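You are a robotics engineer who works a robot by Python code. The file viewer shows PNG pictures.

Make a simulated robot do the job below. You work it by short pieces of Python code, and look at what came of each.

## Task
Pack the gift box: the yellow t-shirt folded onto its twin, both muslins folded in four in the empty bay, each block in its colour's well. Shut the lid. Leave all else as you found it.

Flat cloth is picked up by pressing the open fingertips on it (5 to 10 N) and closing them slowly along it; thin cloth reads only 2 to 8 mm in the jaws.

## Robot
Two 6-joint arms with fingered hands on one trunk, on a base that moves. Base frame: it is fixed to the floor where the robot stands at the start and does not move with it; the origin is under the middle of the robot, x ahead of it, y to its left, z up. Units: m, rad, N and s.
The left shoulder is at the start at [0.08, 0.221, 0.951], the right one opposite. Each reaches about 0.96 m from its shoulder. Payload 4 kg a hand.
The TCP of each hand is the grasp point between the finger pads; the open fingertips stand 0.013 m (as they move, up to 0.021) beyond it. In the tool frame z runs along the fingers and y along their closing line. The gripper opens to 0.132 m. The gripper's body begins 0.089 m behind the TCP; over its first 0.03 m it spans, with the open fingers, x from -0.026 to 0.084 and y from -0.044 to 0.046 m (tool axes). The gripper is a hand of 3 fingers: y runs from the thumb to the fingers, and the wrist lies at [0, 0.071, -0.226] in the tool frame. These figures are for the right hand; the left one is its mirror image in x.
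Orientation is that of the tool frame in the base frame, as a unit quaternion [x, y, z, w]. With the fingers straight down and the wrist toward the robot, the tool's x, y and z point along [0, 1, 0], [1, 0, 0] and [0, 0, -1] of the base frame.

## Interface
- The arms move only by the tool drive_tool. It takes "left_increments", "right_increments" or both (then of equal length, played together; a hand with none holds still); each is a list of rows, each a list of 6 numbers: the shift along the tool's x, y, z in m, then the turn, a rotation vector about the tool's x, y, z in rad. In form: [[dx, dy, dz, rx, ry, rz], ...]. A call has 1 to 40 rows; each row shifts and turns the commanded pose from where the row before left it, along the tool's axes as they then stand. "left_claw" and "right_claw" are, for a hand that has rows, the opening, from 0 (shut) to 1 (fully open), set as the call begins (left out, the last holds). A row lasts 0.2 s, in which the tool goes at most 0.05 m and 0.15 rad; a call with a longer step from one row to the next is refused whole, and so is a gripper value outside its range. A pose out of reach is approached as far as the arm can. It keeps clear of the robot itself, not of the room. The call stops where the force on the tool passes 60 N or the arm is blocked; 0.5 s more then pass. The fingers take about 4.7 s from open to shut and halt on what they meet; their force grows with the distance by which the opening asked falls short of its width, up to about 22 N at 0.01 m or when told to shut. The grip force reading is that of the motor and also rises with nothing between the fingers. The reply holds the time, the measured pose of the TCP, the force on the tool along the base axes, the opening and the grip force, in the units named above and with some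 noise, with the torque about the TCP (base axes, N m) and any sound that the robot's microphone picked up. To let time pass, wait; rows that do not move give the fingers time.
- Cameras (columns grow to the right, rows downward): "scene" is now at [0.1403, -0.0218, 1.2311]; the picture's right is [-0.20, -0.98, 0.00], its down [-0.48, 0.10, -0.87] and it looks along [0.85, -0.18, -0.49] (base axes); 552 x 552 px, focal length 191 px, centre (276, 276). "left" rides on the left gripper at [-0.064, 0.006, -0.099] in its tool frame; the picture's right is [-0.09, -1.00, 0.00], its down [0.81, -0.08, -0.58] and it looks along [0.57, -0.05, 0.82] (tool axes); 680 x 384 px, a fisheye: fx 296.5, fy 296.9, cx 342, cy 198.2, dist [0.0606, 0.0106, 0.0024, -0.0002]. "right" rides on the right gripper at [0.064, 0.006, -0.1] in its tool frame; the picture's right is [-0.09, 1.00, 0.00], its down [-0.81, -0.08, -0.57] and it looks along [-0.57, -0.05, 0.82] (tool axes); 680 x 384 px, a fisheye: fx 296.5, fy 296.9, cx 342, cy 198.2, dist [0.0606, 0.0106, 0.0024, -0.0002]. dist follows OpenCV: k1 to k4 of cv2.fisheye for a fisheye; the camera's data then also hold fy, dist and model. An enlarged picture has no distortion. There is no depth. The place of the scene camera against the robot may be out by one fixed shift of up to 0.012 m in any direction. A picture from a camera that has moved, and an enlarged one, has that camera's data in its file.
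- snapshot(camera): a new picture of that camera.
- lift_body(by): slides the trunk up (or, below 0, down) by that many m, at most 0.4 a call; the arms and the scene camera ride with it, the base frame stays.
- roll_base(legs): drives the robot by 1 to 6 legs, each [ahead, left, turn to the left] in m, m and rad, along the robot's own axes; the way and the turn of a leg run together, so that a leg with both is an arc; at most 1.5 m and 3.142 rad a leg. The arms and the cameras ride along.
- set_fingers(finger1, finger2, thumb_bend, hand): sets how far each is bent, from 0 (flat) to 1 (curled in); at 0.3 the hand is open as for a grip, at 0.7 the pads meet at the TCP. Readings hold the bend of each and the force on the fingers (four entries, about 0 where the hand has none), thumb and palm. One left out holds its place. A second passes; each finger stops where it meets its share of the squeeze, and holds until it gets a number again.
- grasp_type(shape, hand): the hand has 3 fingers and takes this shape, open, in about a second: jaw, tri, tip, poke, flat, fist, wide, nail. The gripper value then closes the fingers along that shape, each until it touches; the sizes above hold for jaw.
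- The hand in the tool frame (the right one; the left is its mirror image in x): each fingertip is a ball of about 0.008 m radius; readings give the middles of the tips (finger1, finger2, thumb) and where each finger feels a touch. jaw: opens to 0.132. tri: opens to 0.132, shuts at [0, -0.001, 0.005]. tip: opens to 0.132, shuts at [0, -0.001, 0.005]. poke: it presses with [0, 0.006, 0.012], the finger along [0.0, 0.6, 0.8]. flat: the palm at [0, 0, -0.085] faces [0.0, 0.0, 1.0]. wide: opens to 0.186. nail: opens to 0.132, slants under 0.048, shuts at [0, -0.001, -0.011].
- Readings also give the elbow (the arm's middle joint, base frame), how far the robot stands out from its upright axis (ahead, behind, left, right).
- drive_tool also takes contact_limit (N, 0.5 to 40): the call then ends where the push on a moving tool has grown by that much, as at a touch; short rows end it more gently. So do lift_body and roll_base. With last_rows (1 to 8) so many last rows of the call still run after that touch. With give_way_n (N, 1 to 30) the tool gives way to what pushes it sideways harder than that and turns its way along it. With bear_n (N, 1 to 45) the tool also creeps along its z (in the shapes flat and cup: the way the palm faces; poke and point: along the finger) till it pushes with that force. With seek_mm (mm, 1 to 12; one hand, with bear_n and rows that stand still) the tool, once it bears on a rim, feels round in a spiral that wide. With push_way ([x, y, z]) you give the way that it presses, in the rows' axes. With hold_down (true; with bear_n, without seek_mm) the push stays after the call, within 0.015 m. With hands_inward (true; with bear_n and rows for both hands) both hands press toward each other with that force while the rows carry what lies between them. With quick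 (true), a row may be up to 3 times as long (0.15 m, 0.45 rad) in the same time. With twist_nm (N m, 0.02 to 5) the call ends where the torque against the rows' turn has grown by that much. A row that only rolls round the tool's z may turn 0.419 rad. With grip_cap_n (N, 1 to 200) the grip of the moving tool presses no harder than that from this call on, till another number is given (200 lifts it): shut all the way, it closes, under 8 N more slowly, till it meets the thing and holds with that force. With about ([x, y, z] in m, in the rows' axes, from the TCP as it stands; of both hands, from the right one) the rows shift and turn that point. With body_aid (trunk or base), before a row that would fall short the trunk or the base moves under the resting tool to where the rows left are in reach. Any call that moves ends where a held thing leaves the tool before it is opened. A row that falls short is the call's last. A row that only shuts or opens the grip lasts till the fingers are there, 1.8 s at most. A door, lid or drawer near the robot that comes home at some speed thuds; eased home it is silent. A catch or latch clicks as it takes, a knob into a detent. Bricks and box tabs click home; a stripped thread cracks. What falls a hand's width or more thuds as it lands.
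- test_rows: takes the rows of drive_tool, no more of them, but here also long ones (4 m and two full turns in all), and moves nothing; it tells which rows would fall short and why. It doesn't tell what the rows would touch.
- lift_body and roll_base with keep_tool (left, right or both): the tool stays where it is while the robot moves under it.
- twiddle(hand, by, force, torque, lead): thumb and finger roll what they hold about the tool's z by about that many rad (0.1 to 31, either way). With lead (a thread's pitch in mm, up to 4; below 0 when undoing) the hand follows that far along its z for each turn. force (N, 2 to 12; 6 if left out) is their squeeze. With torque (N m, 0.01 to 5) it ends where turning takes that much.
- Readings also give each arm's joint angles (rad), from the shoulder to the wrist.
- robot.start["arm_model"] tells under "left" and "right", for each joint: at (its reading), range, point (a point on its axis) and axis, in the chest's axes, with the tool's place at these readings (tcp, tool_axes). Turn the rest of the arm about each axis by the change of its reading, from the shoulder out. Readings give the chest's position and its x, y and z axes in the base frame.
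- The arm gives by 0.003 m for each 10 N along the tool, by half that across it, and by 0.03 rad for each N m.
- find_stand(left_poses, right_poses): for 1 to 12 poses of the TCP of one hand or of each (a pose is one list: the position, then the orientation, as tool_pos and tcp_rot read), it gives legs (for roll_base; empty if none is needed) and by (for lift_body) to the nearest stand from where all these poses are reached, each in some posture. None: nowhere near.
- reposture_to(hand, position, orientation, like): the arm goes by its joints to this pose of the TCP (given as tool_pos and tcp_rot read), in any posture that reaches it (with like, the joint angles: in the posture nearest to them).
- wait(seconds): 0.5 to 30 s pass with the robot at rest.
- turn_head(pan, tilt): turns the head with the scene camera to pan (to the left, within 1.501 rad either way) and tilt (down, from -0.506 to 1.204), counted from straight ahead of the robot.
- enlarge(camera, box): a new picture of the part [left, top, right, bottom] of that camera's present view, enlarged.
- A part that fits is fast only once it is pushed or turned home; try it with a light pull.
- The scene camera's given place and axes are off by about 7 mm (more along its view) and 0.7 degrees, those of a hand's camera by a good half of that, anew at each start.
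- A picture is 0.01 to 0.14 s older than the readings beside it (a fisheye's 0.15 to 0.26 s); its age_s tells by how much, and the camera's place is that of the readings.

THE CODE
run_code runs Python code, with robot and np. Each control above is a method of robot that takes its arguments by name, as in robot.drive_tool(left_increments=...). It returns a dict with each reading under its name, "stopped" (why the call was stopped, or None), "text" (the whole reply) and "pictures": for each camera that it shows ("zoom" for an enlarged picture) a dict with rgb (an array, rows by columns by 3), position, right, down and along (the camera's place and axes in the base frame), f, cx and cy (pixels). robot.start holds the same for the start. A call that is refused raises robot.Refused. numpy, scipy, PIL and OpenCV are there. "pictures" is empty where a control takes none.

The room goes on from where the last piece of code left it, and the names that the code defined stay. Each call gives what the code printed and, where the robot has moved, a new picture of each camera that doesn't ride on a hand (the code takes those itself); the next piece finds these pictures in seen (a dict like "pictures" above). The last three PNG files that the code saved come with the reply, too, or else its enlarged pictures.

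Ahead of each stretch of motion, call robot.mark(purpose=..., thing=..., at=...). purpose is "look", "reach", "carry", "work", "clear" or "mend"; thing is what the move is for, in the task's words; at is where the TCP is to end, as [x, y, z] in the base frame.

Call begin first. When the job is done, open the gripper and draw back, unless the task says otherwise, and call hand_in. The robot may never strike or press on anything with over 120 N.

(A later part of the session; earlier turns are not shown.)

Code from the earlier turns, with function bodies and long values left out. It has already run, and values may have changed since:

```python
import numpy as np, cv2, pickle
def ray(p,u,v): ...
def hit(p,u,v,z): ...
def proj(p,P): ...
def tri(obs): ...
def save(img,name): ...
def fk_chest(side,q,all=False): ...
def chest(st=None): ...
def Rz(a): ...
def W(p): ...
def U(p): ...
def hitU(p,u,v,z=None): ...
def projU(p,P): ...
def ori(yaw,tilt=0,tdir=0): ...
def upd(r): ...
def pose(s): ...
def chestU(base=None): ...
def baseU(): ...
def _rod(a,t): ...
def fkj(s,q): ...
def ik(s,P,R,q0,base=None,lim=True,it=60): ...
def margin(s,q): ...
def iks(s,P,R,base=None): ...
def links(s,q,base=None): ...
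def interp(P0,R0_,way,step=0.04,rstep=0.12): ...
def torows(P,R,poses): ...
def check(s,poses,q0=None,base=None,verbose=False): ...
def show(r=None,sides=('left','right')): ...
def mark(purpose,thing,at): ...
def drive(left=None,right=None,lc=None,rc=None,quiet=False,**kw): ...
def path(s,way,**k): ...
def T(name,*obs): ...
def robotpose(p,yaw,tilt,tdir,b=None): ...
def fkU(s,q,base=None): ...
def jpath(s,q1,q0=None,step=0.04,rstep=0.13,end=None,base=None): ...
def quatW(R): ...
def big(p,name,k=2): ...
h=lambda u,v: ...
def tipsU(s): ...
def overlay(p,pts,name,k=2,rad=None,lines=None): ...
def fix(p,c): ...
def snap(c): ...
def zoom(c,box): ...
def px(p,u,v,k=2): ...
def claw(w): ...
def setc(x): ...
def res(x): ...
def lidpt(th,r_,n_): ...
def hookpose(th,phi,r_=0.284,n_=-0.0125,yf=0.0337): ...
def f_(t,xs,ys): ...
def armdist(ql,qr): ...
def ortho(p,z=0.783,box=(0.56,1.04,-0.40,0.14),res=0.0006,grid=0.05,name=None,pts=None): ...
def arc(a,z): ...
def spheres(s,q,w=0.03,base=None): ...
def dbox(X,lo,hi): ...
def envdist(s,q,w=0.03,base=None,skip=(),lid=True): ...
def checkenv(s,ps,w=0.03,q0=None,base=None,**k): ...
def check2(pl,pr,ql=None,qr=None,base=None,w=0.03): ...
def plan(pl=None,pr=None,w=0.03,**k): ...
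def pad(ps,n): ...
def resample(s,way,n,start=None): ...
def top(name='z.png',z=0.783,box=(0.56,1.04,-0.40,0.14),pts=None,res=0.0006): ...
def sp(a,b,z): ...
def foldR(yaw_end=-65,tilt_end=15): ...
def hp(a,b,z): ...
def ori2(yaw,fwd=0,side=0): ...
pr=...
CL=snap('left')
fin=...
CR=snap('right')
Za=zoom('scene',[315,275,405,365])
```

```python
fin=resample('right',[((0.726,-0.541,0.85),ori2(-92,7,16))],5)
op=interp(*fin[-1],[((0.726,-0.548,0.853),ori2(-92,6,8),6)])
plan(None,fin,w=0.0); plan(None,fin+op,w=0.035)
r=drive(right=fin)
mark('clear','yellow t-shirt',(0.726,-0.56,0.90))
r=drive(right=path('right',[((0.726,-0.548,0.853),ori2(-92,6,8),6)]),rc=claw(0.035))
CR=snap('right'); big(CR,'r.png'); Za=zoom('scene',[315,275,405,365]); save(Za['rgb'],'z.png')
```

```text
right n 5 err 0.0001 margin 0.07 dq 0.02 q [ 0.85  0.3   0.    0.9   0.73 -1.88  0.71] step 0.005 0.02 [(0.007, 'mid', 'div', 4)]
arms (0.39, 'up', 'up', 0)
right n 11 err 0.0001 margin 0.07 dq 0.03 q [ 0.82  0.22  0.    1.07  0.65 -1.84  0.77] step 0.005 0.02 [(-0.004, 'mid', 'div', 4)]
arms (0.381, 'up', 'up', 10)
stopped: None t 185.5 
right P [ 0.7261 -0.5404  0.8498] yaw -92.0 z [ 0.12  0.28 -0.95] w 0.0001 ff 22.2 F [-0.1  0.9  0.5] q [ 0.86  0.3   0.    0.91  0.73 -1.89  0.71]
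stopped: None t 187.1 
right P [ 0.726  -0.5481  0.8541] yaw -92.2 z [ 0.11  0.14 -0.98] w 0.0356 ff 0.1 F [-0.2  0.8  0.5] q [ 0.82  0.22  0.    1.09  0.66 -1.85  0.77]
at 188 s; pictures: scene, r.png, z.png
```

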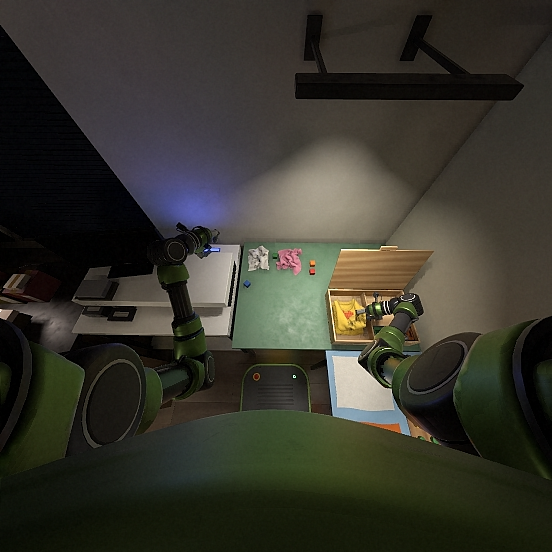

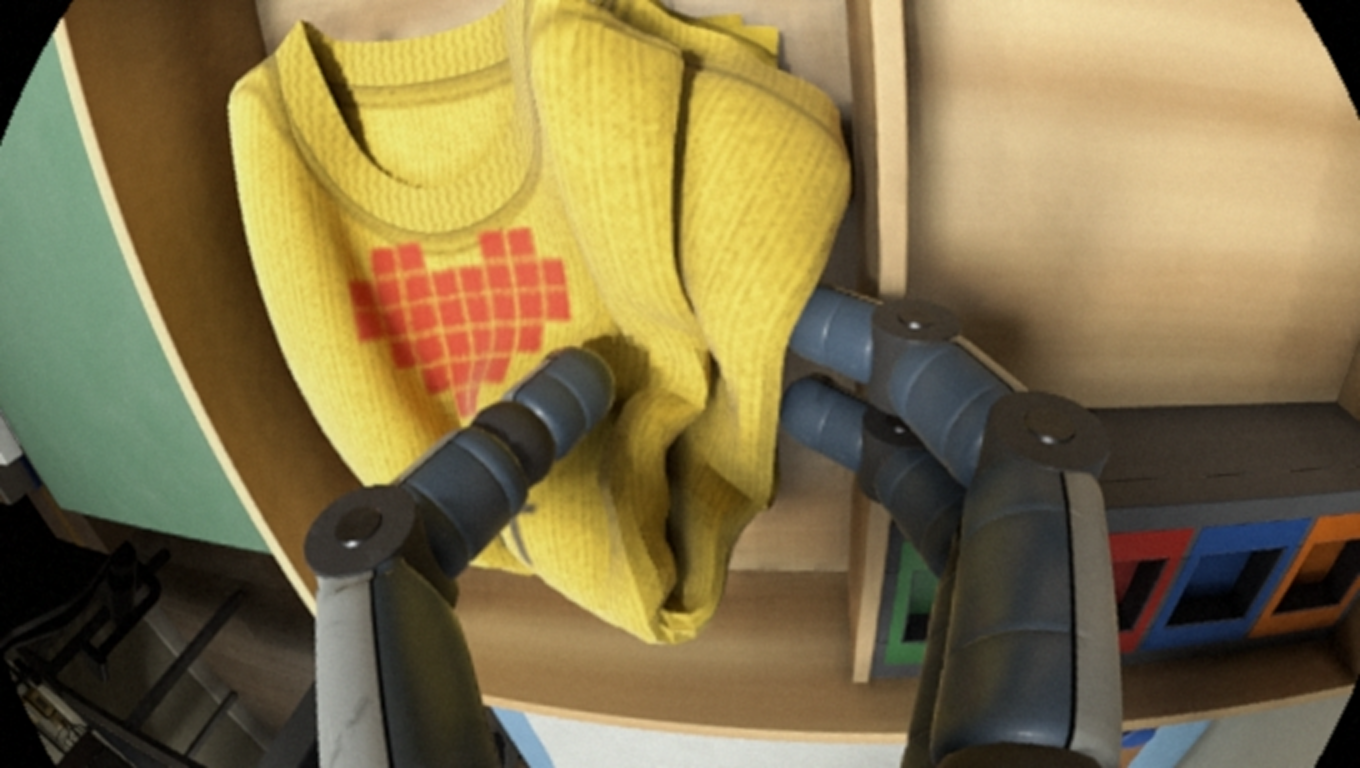

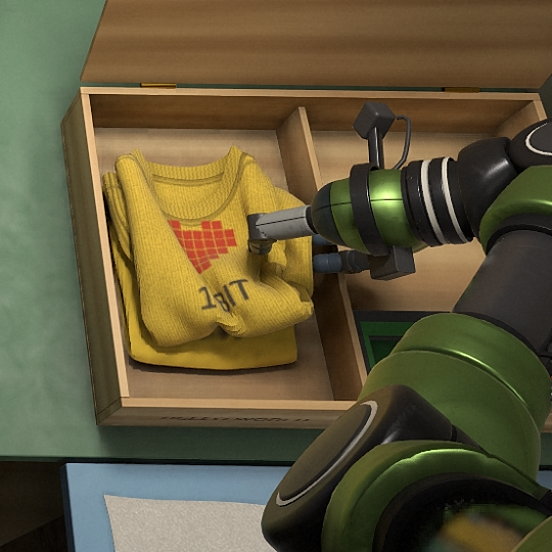

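```python
print(tipsU('right'))
def bythumb(X,R,w=0.035): return (np.array(X)-R@np.array([0,-(w/2+0.009),0.004]),R)
pr=path('right',[bythumb((0.726,-0.535,0.846),ori2(-92,4,-8))+(3,),bythumb((0.726,-0.55,0.84),ori2(-92,2,-20))+(3,),bythumb((0.726,-0.566,0.831),ori2(-92,0,-30))+(3,),bythumb((0.726,-0.563,0.87),ori2(-92,0,-25))+(2,),((0.73,-0.55,0.93),ori2(-95,5,-15),2)])
plan(None,pr,w=0.035)
r=drive(right=pr)
CR=snap('right'); big(CR,'r.png'); Za=zoom('scene',[315,275,405,365]); save(Za['rgb'],'z.png')
```

```text
[[ 0.7376 -0.5744  0.8464]
 [ 0.7136 -0.5731  0.843 ]
 [ 0.7273 -0.5222  0.8543]]
right n 13 err 0.0 margin 0.2 dq 0.11 q [ 0.65  0.01  0.    1.64  0.44 -1.79  1.04] step 0.029 0.10 [(-0.002, 'tip', 'div', 1)]
arms (0.317, 'elb', 'elb', 12)
stopped: None t 194.0 
right P [ 0.7294 -0.5501  0.929 ] yaw -94.9 z [ 0.09 -0.26 -0.96] w 0.0356 ff 0.0 F [-0.4 -0.6 -1.1] q [ 0.65  0.    0.    1.65  0.44 -1.8   1.03]
at 194 s; pictures: scene, r.png, z.png
```

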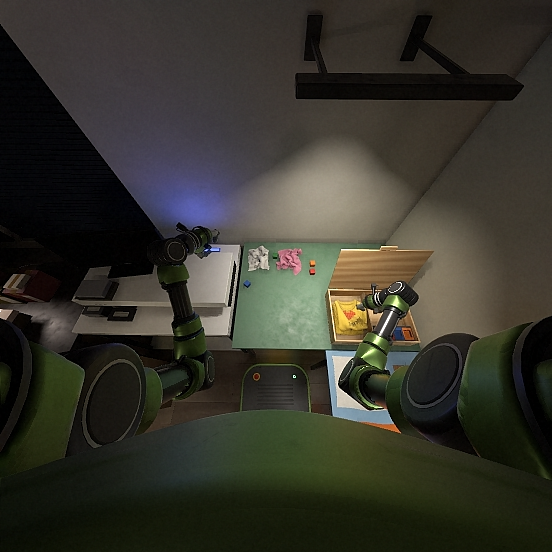

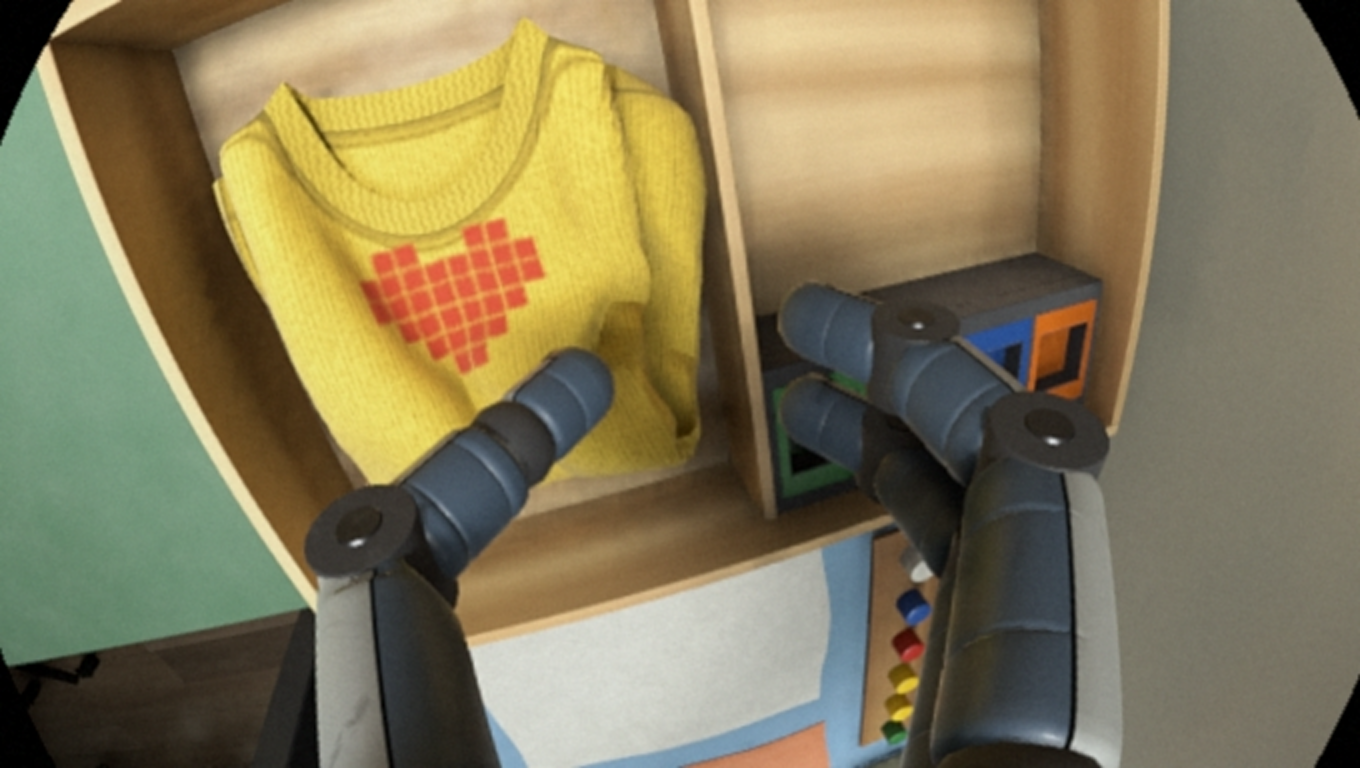

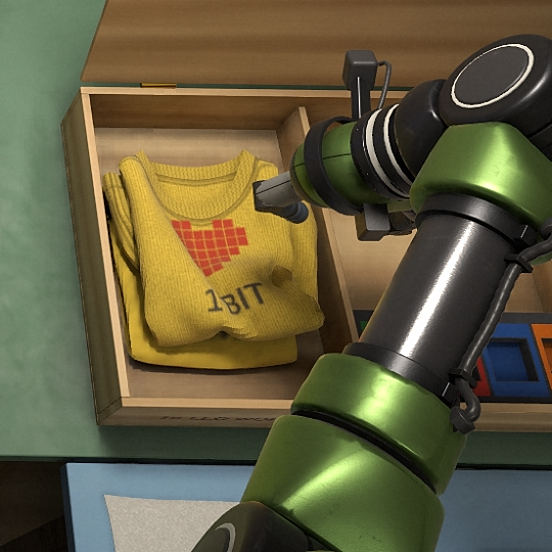

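```python
T('shoulder L',(Za,119,162),px(CR,221,150)); T('collar L',(Za,137,151),px(CR,285,84)); T('collar R',(Za,246,149),px(CR,526,18)); T('heart tip',(Za,207,277),px(CR,467,373)); T('heart R',(Za,248,240),px(CR,543,277)); T('heart L',(Za,174,222),px(CR,373,255)); T('near R',(Za,323,322),px(CR,690,455)); T('hem L',(Za,104,178),px(CR,214,183))
Zb=zoom('right',[90,0,380,290])
```

```text
shoulder L [ 0.8091 -0.4249  0.827 ] [0.0005 0.0005]
collar L [ 0.8252 -0.448   0.8112] [0.0004 0.0004]
collar R [ 0.8191 -0.5361  0.8333] [0.0001 0.0001]
heart tip [ 0.706  -0.4832  0.8286] [0.0001 0.0001]
heart R [ 0.7357 -0.5209  0.8355] [0.0004 0.0004]
heart L [ 0.7563 -0.4647  0.8237] [0.0013 0.0013]
near R [ 0.6623 -0.5566  0.8568] [0.001 0.001]
hem L [ 0.7992 -0.4127  0.8164] [0.0015 0.0015]
at 194 s; pictures: 257_zoom.png
```

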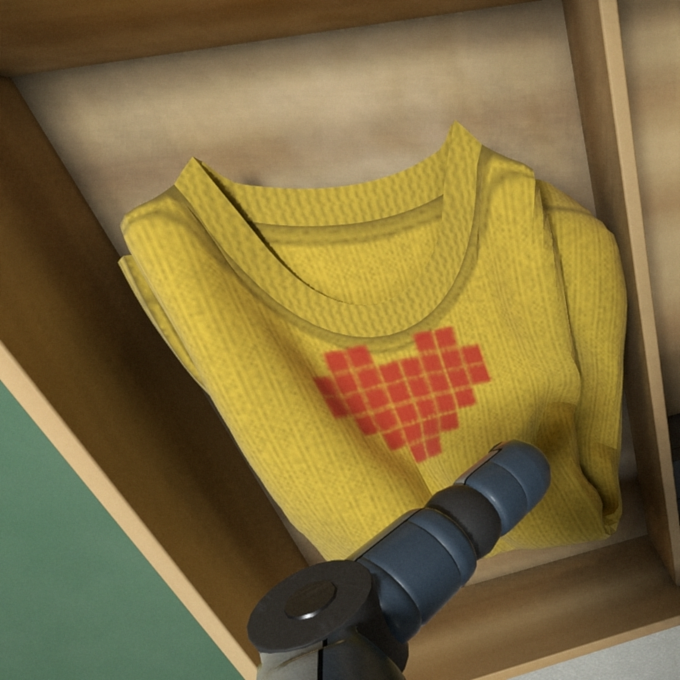

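```python
Rs=ori2(-90,3,0)
mark('work','yellow t-shirt',(0.675,-0.492,0.825))
p1=path('right',[((0.685,-0.50,0.88),Rs,3),((0.677,-0.495,0.842),Rs,2)])
p2=interp(*p1[-1],[((0.675,-0.493,0.826),Rs,4),((0.675,-0.492,0.824),Rs,6)])
plan(None,p1,w=0.04); plan(None,p1+p2,w=0.095)
r=drive(right=p1,rc=claw(0.04))
r=drive(right=path('right',[((0.675,-0.493,0.827),Rs,4),((0.675,-0.492,0.823),Rs,6)]),rc=claw(0.095))
CR=snap('right'); big(CR,'r.png')
```

```text
right n 5 err 0.0 margin 0.11 dq 0.06 q [ 0.72 -0.02  0.    1.38  0.55 -1.8   0.84] step 0.028 0.09 [(0.032, 'tknu', 'bL', 4), (0.042, 'mid', 'div', 3)]
arms (0.314, 'elb', 'elb', 1)
right n 15 err 0.0 margin 0.11 dq 0.06 q [ 0.72 -0.01  0.    1.31  0.55 -1.75  0.81] step 0.028 0.09 [(0.008, 'tknu', 'bL', 9), (0.015, 'mid', 'div', 4)]
arms (0.314, 'elb', 'elb', 1)
stopped: None t 195.5 
right P [ 0.6767 -0.495   0.8421] yaw -90.2 z [ 0.05  0.   -1.  ] w 0.04 ff 0.0 F [-0.7 -0.1  0.3] q [ 0.73 -0.02  0.    1.39  0.55 -1.8   0.84]
stopped: None t 198.1 
right P [ 0.6761 -0.4924  0.8256] yaw -89.8 z [ 0.06 -0.01 -1.  ] w 0.0921 ff 1.2 F [-0.8 -2.2  8.2] q [ 0.72 -0.02  0.    1.33  0.54 -1.75  0.81]
at 198 s; pictures: scene, r.png
```

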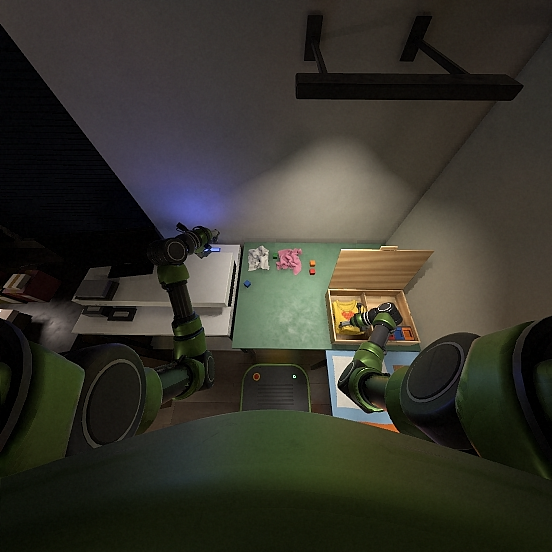

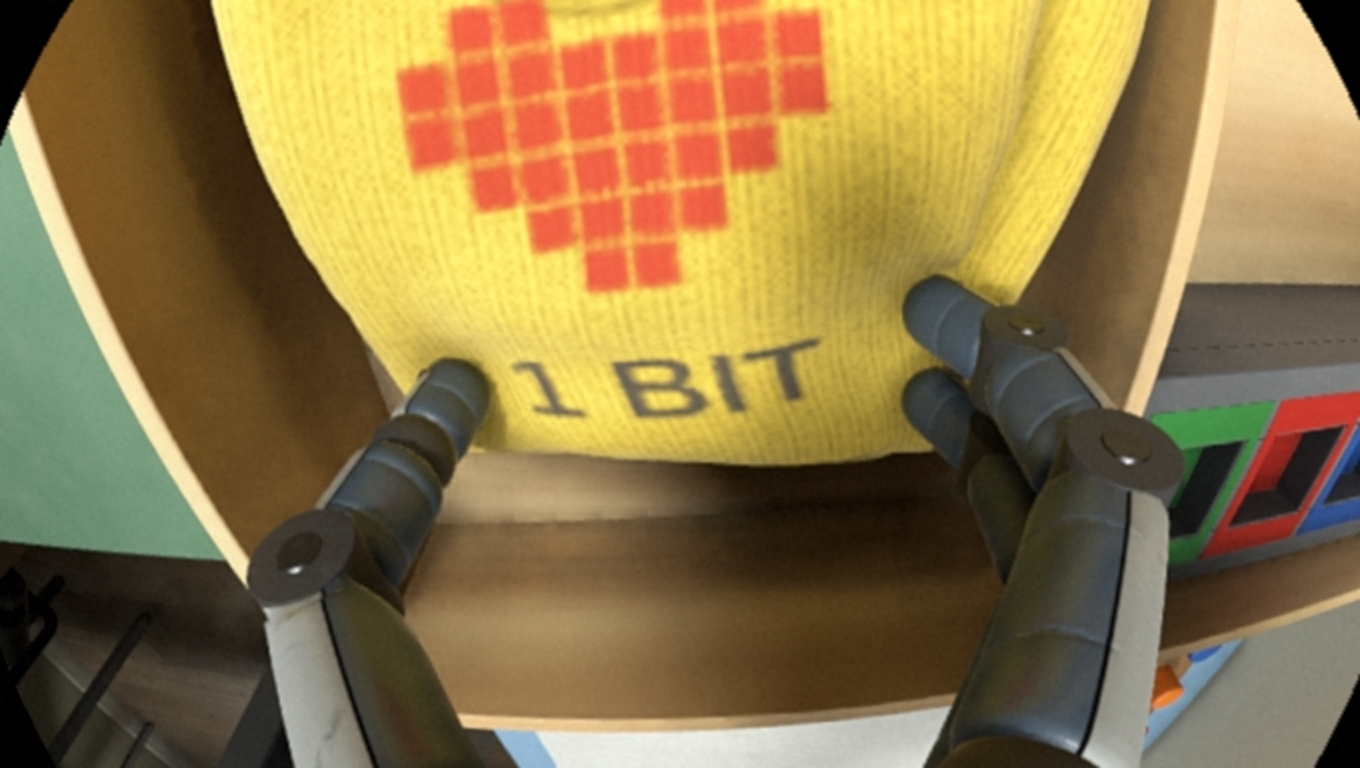

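```python
p1=path('right',[((0.677,-0.492,0.845),Rs,1),((0.69,-0.492,0.868),Rs,1),((0.75,-0.492,0.868),Rs,3),((0.768,-0.492,0.848),Rs,2)])
p2=interp(*p1[-1],[((0.768,-0.492,0.83),Rs,3),((0.768,-0.492,0.8275),Rs,3)])
plan(None,p1+p2,w=0.095)
r=drive(right=p1,rc=claw(0.065),quiet=True)
r=drive(right=path('right',[((0.768,-0.492,0.831),Rs,3),((0.768,-0.492,0.827),Rs,3)]),rc=claw(0.095))
r=drive(right=path('right',[((0.768,-0.492,0.85),Rs,1),((0.765,-0.485,0.93),ori2(-90,8,0),3)]))
CR=snap('right'); big(CR,'r.png'); Za=zoom('scene',[315,275,405,365]); save(Za['rgb'],'z.png')
```

```text
right n 13 err 0.0001 margin 0.16 dq 0.07 q [ 0.58  0.21  0.    1.05  0.6  -1.64  0.91] step 0.026 0.01 [(0.008, 'tknu', 'bL', 9)]
arms (0.313, 'elb', 'elb', 0)
stopped: None t 203.0 
right P [ 0.7672 -0.4917  0.8289] yaw -89.8 z [ 0.05 -0.   -1.  ] w 0.0941 ff 0.0 F [-0.8 -0.2  3.9] q [ 0.58  0.2   0.    1.08  0.6  -1.65  0.91]
stopped: None t 204.3 
right P [ 0.7651 -0.4857  0.9288] yaw -90.3 z [ 0.14  0.   -0.99] w 0.0953 ff 0.0 F [-0.5  0.1 -0.3] q [ 0.6   0.06  0.    1.54  0.67 -1.87  1.05]
at 204 s; pictures: scene, r.png, z.png
```

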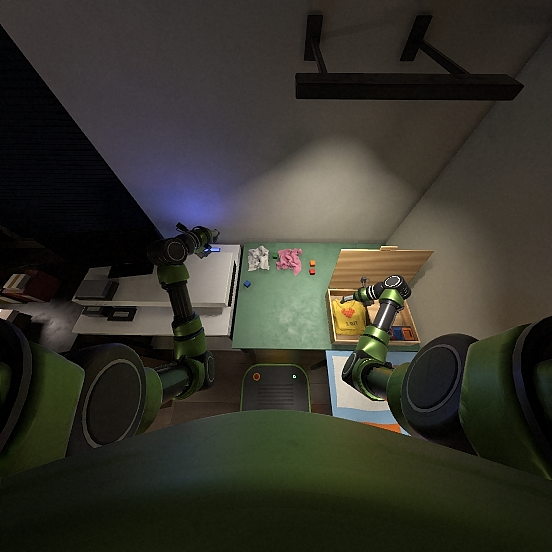

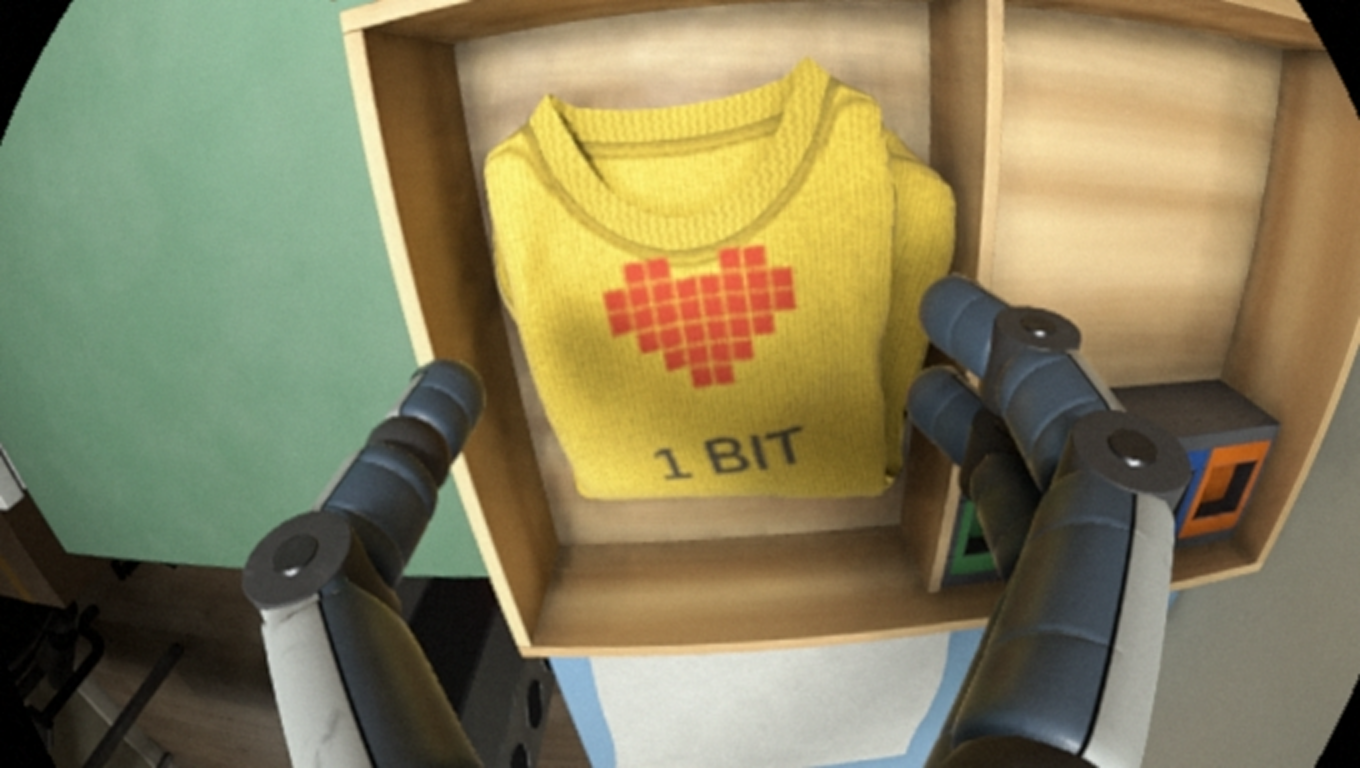

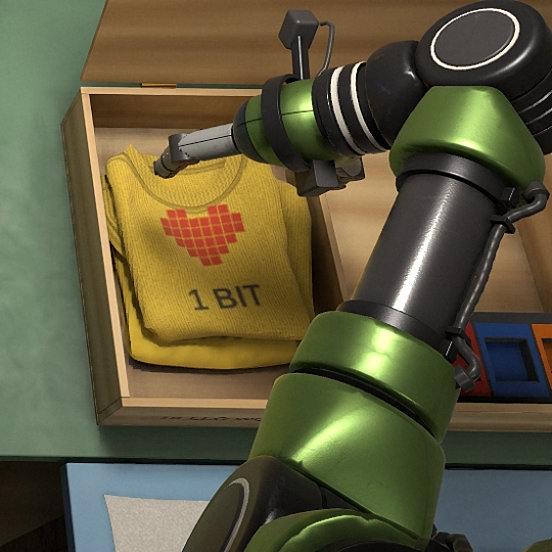

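```python
T('shoulder L',(Za,108,160),px(CR,487,165)); T('collar L',(Za,128,145),px(CR,549,95)); T('heart tip',(Za,212,266),px(CR,714,385)); T('heart R',(Za,245,231),px(CR,795,307)); T('heart L',(Za,163,235),px(CR,610,337)); T('near L',(Za,146,335),px(CR,582,495)); T('1',(Za,197,309),px(CR,675,478)); T('T',(Za,259,286),px(CR,801,428))
Zm=zoom('scene',[240,228,310,298]); Zg=zoom('left',[320,60,440,180])
```

```text
shoulder L [ 0.8103 -0.415   0.8285] [0.0005 0.0005]
collar L [ 0.8309 -0.4386  0.8155] [0.0014 0.0014]
heart tip [ 0.7161 -0.4887  0.8278] [0.0006 0.0006]
heart R [ 0.7464 -0.5217  0.8288] [0.0009 0.0009]
heart L [ 0.7414 -0.4509  0.8316] [0.0004 0.0004]
near L [ 0.6608 -0.4253  0.8216] [0.0021 0.0021]
1 [ 0.6778 -0.4684  0.8342] [0.0005 0.0005]
T [ 0.6974 -0.5222  0.8342] [0.0004 0.0004]
at 204 s; pictures: 268_zoom.png, 269_zoom.png
```

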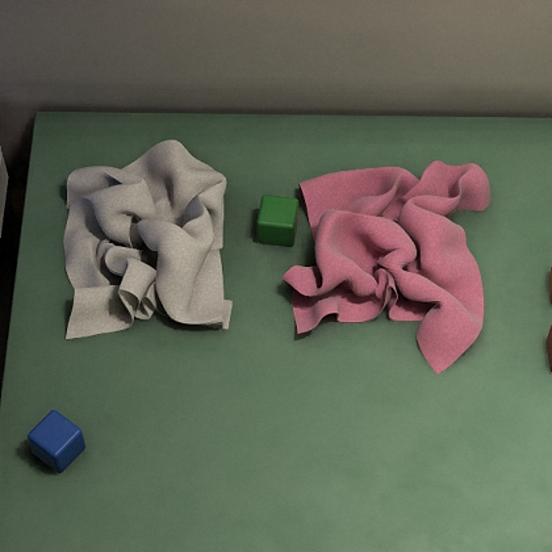

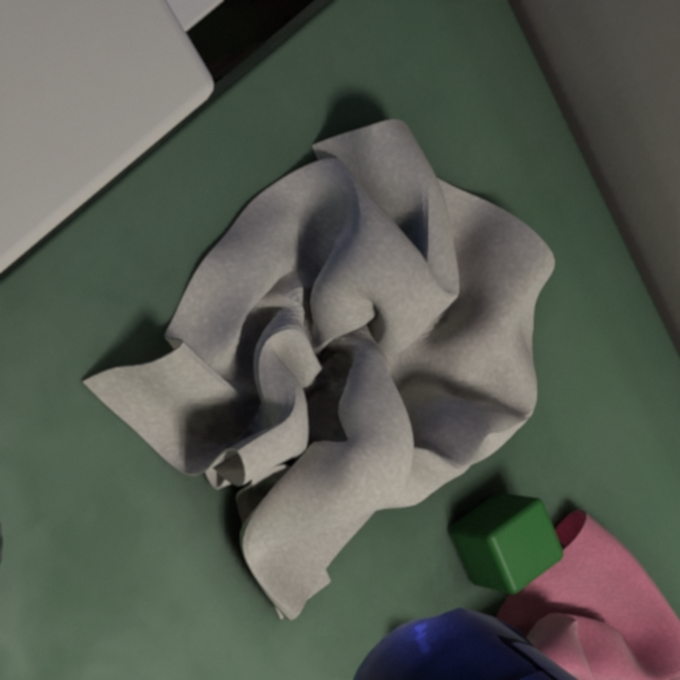

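```python
pr=resample('right',[((0.77,-0.40,0.95),ori2(-98,8,0)),((0.83,-0.28,0.93),ori2(-115,8,0)),((0.93,-0.245,0.89),ori2(-128,12,0))],10)
plan(None,pr,w=0.06)
mark('reach','pink muslin',(1.01,-0.235,0.80))
r=drive(right=pr,rc=claw(0.04))
r=upd(robot.lift_body(by=-0.18,keep_tool='right')); show(r); print(baseU())
CR=snap('right'); big(CR,'r.png'); Zm=zoom('scene',[240,205,320,285]); save(Zm['rgb'],'z.png'); CL=snap('left')
```

```text
right n 10 err 0.0 margin 0.19 dq 0.14 q [-0.06  0.21  0.    1.21  0.69 -0.83  1.92] step 0.034 0.07 [(0.044, 'cam', 'lid', 4), (0.066, 'ttip', 'bL', 0)]
arms (0.284, 'elb', 'elb', 9)
stopped: None t 207.4 
right P [ 0.9299 -0.2441  0.8904] yaw -127.2 z [ 0.21  0.   -0.98] w 0.0393 ff 0.0 F [-0.3 -0.2 -0.3] q [-0.06  0.2   0.    1.23  0.69 -0.84  1.92]
stopped: None t 210.5 
left P [0.888  0.1441 1.0235] yaw 136.4 z [ 0.5   0.04 -0.87] w 0.0294 ff 0.1 F [-0.8  0.5  1.7] q [ 0.2   0.05  0.    2.24  0.6  -1.31  2.26]
right P [ 0.9301 -0.2439  0.8911] yaw -127.2 z [ 0.21  0.   -0.98] w 0.0393 ff 0.0 F [ 0.   0.  -0.2] q [-0.06  0.2   0.    1.75  0.52 -1.28  2.26]
(np.float64(0.31735388612478754), np.float64(-0.11000964031163521), np.float64(0.43001095500736375), np.float64(1.3708))
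at 211 s; pictures: scene, r.png, z.png
```

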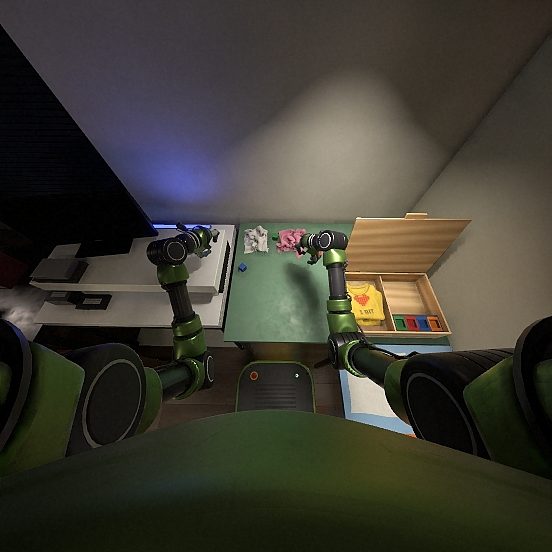

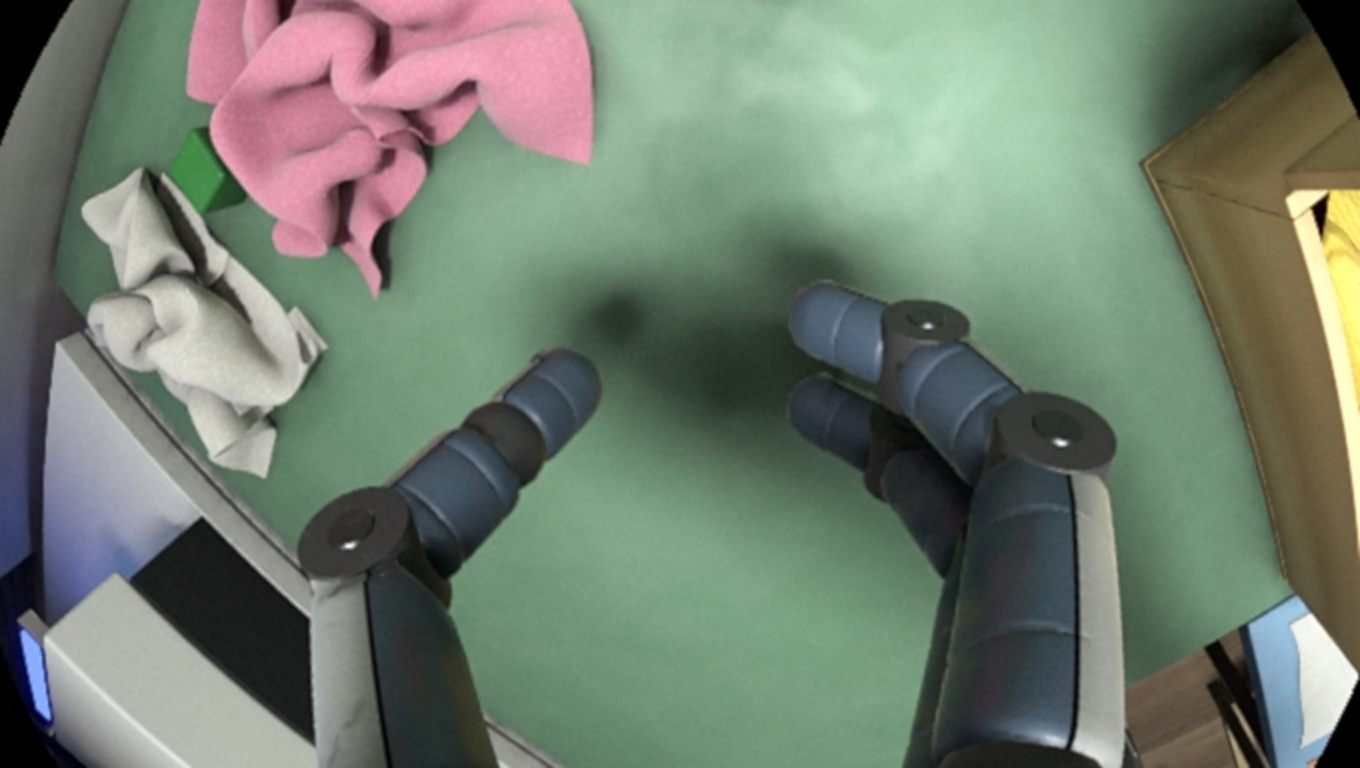

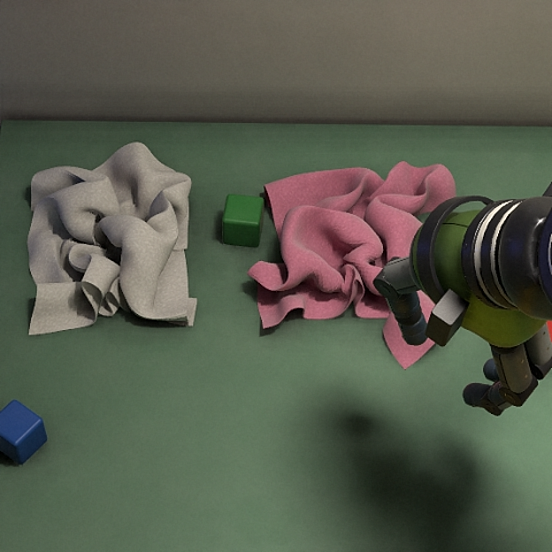

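```python
T('P right',(Zm,405,368),px(CR,589,164)); T('P left',(Zm,261,334),px(CR,376,298)); T('G right',(Zm,193,326),px(CR,327,347)); T('G left',(Zm,29,335),px(CR,266,478)); T('P loop',(Zm,248,272),px(CR,276,243))
print([hitU(*px(CR,u,v),0.783).round(4) for u,v in [(589,164),(593,110),(590,60),(540,152),(510,138)]])
Zb=zoom('right',[110,20,310,170]); _=ortho(CR,z=0.785,box=(0.92,1.22,-0.36,0.10),res=0.0004,name='r0.png'); save(Zb['rgb'],'z.png')
```

```text
P right [ 0.9948 -0.228   0.7808] [0.0001 0.0001]
P left [ 1.0231 -0.1179  0.7871] [0.0019 0.0019]
G right [ 1.0329 -0.066   0.7808] [0.0003 0.0003]
G left [1.0229 0.0599 0.7802] [0.0003 0.0003]
P loop [ 1.0725 -0.1079  0.8007] [0.0021 0.0021]
[array([ 0.9945, -0.2285,  0.783 ]), array([ 1.0077, -0.2436,  0.783 ]), array([ 1.0216, -0.2554,  0.783 ]), array([ 1.0113, -0.2177,  0.783 ]), array([ 1.0238, -0.2127,  0.783 ])]
at 211 s; pictures: r0.png, z.png
```

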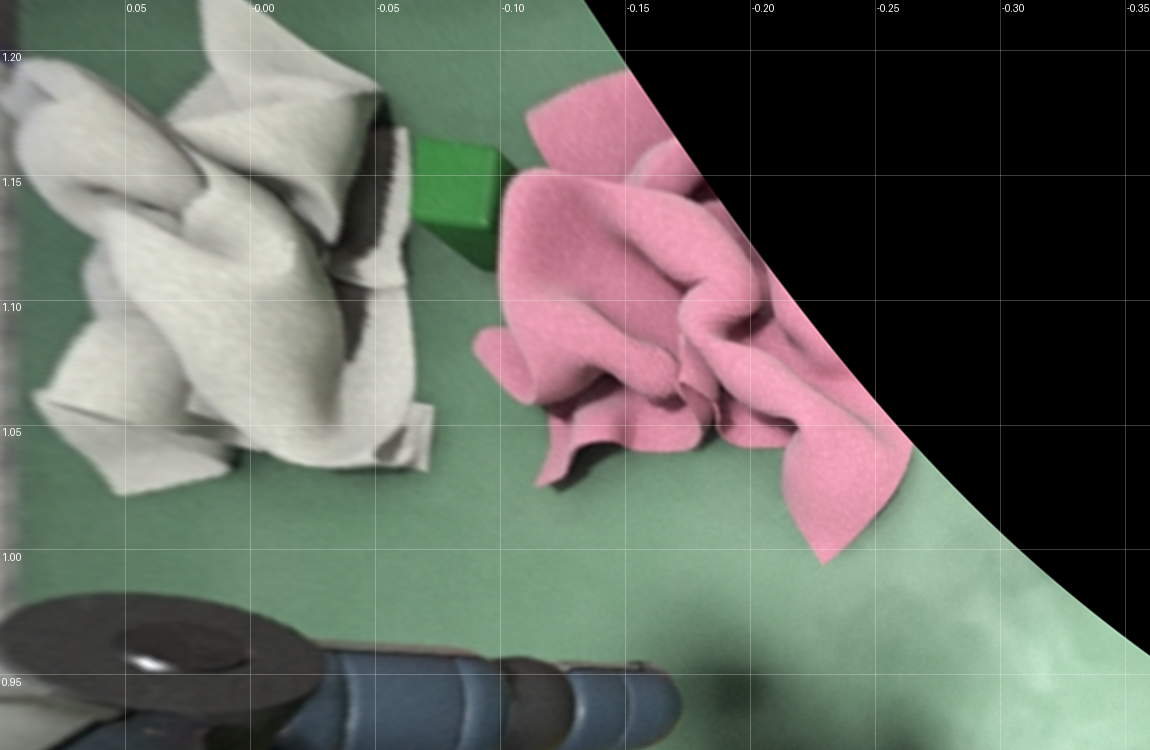

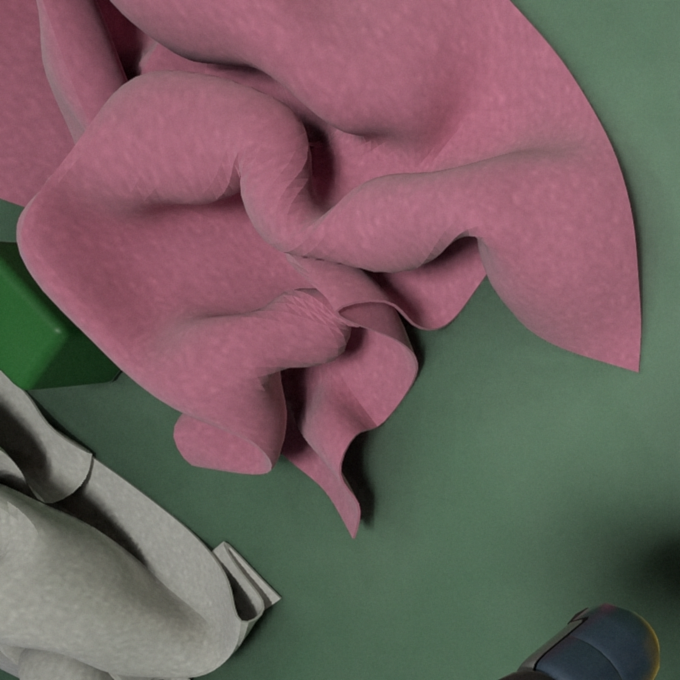

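```python
GR=np.array([1.0156,-0.2351,0.798]); RR=ori(-139)
pr=resample('right',[(GR+[-0.01,0,0.04],ori(-137,3,0)),(GR+[0,0,0.012],RR)],6)+[(GR,RR)]
pl=resample('left',[((0.93,0.04,0.99),ori(125,22,-5)),((0.96,-0.02,0.93),ori(115,16,-15))],7)
plan(pl,pr,w=0.03)
GL=np.array([1.034,-0.127,0.798]); 
for yaw,t in((100,8),(100,12),(110,6),(120,0)): print(yaw,t,check('left',interp(*pl[-1],[(GL,ori(yaw,t,yaw-90))]),q0=check('left',pl)['q']))
r=drive(left=pl,right=pr,rc=claw(0.024))
r=drive(right=[pose('right')]*6,bear_n=7)
CR=snap('right'); big(CR,'r.png')
```

```text
left n 7 err 0.0 margin 0.39 dq 0.11 q [-0.12  0.32  0.    1.67  0.64 -1.35  2.1 ] step 0.030 0.08 [(0.057, 'tip', 'shelf', 1)]
right n 7 err 0.0 margin 0.61 dq 0.14 q [-0.08  0.55  0.    1.    0.47 -1.    2.37] step 0.022 0.05 [(0.019, 'mid', 'table', 6), (0.027, 'wrist', 'lid', 1)]
arms (0.125, 'tknu', 'body', 6)
100 8 {'err': np.float64(0.0001), 'margin': np.float64(0.45), 'dq': np.float64(0.43), 'elbow_z': np.float64(1.04), 'q': array([-0.29,  0.83,  0.  ,  0.49,  0.69, -0.98,  1.68])}
100 12 {'err': np.float64(0.0001), 'margin': np.float64(0.62), 'dq': np.float64(0.33), 'elbow_z': np.float64(1.03), 'q': array([-0.3 ,  0.73,  0.  ,  0.65,  0.65, -0.97,  1.7 ])}
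110 6 {'err': np.float64(0.0001), 'margin': np.float64(0.48), 'dq': np.float64(0.41), 'elbow_z': np.float64(1.04), 'q': array([-0.3 ,  0.81,  0.  ,  0.52,  0.64, -0.9 ,  1.88])}
120 0 {'err': np.float64(0.0001), 'margin': np.float64(0.26), 'dq': np.float64(0.58), 'elbow_z': np.float64(1.04), 'q': array([-0.29,  0.93,  0.  ,  0.29,  0.67, -0.8 ,  2.  ])}
stopped: None t 212.5 
left P [ 0.9594 -0.021   0.9294] yaw 113.9 z [ 0.27 -0.07 -0.96] w 0.0294 ff 0.0 F [-0.   0.9  1.1] q [-0.12  0.31  0.    1.69  0.64 -1.35  2.11]
right P [ 1.0161 -0.2363  0.7973] yaw -139.5 z [ 0.  0. -1.] w 0.0259 ff 0.1 F [ 0.1 -0.6  0.2] q [-0.08  0.54  0.    1.02  0.46 -1.01  2.38]
stopped: None t 213.9 
right P [ 1.0169 -0.2356  0.7943] yaw -139.3 z [ 0.01  0.   -1.  ] w 0.0246 ff 0.0 F [-0.8  0.5  8. ] q [-0.08  0.54  0.    1.    0.47 -0.99  2.37]
at 214 s; pictures: scene, r.png
```

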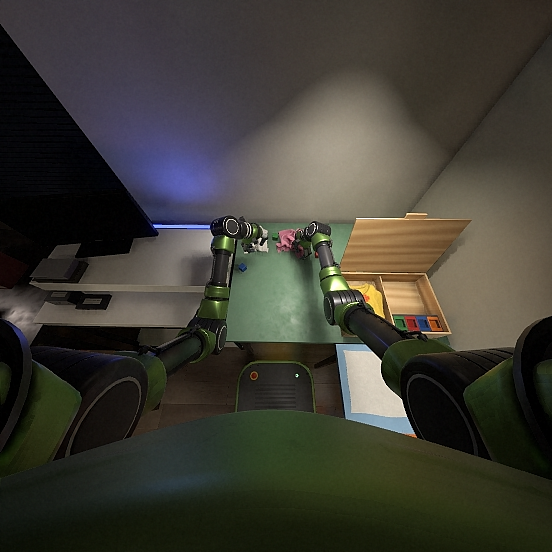

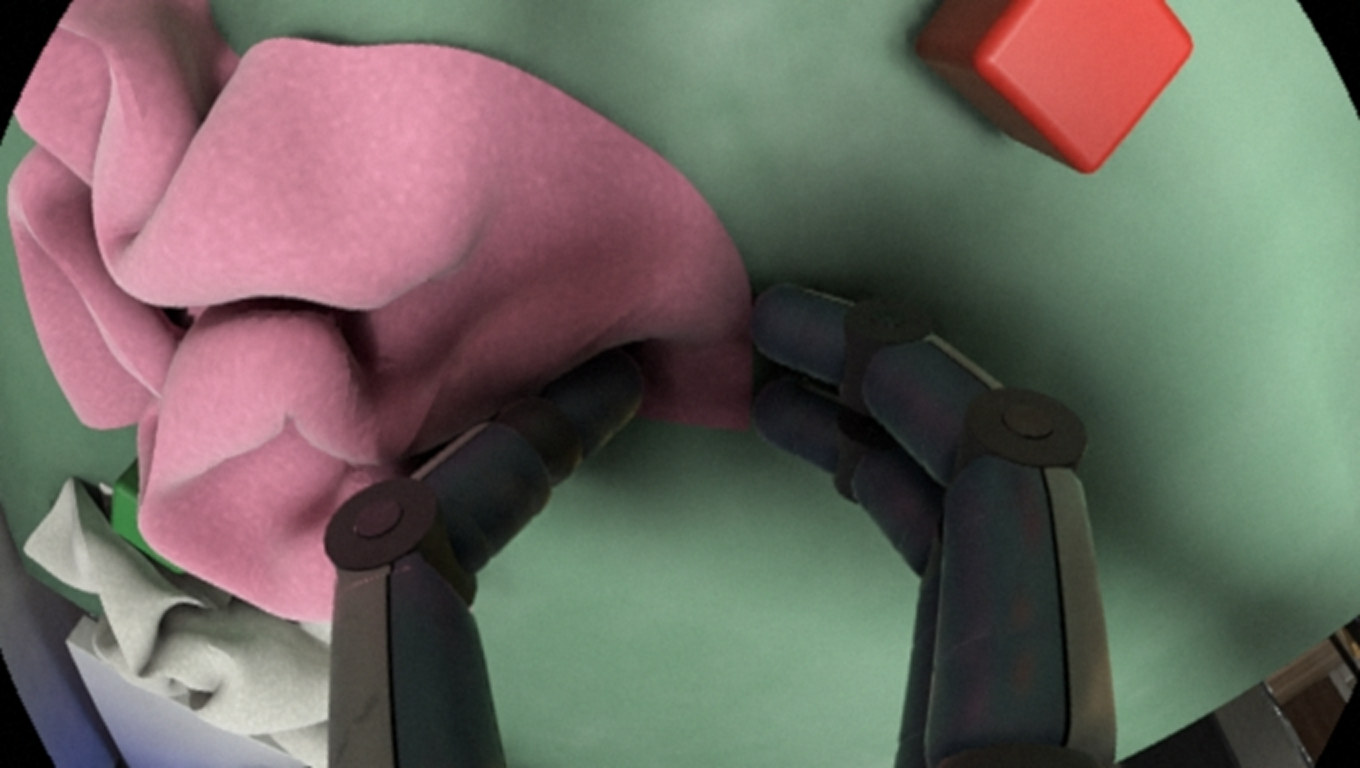

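```python
mark('work','pink muslin',(0.965,-0.26,0.82))
r=drive(right=[pose('right')]*6,rc=0,bear_n=7)
PR,_=pose('right')
pr=path('right',[(PR+[0,0,0.012],None,1),((0.97,-0.262,0.822),ori(-128,3,0),4)]); plan(None,pr,w=0)
r=drive(right=pr)
CR=snap('right'); big(CR,'r.png'); CL=snap('left'); big(CL,'l.png'); Zm=zoom('scene',[245,210,325,290]); save(Zm['rgb'],'z.png')
```

```text
stopped: None t 216.7 
right P [ 1.017  -0.2361  0.7946] yaw -139.5 z [ 0.  0. -1.] w 0.0 ff 21.9 F [-0.3 -0.3  7.4] q [-0.08  0.54  0.    1.    0.47 -0.99  2.37]
right n 5 err 0.0001 margin 0.62 dq 0.08 q [-0.02  0.38  0.    1.32  0.56 -1.22  2.18] step 0.014 0.05 [(-0.001, 'wrist', 'lid', 4), (0.027, 'mid', 'table', 0)]
arms (0.132, 'tknu', 'body', 0)
stopped: None t 218.3 
right P [ 0.9686 -0.2623  0.8189] yaw -127.7 z [ 0.05 -0.   -1.  ] w 0.0 ff 22.1 F [-0.   0.2  0.1] q [-0.02  0.37  0.    1.33  0.56 -1.23  2.18]
at 218 s; pictures: scene, r.png, l.png, z.png
```

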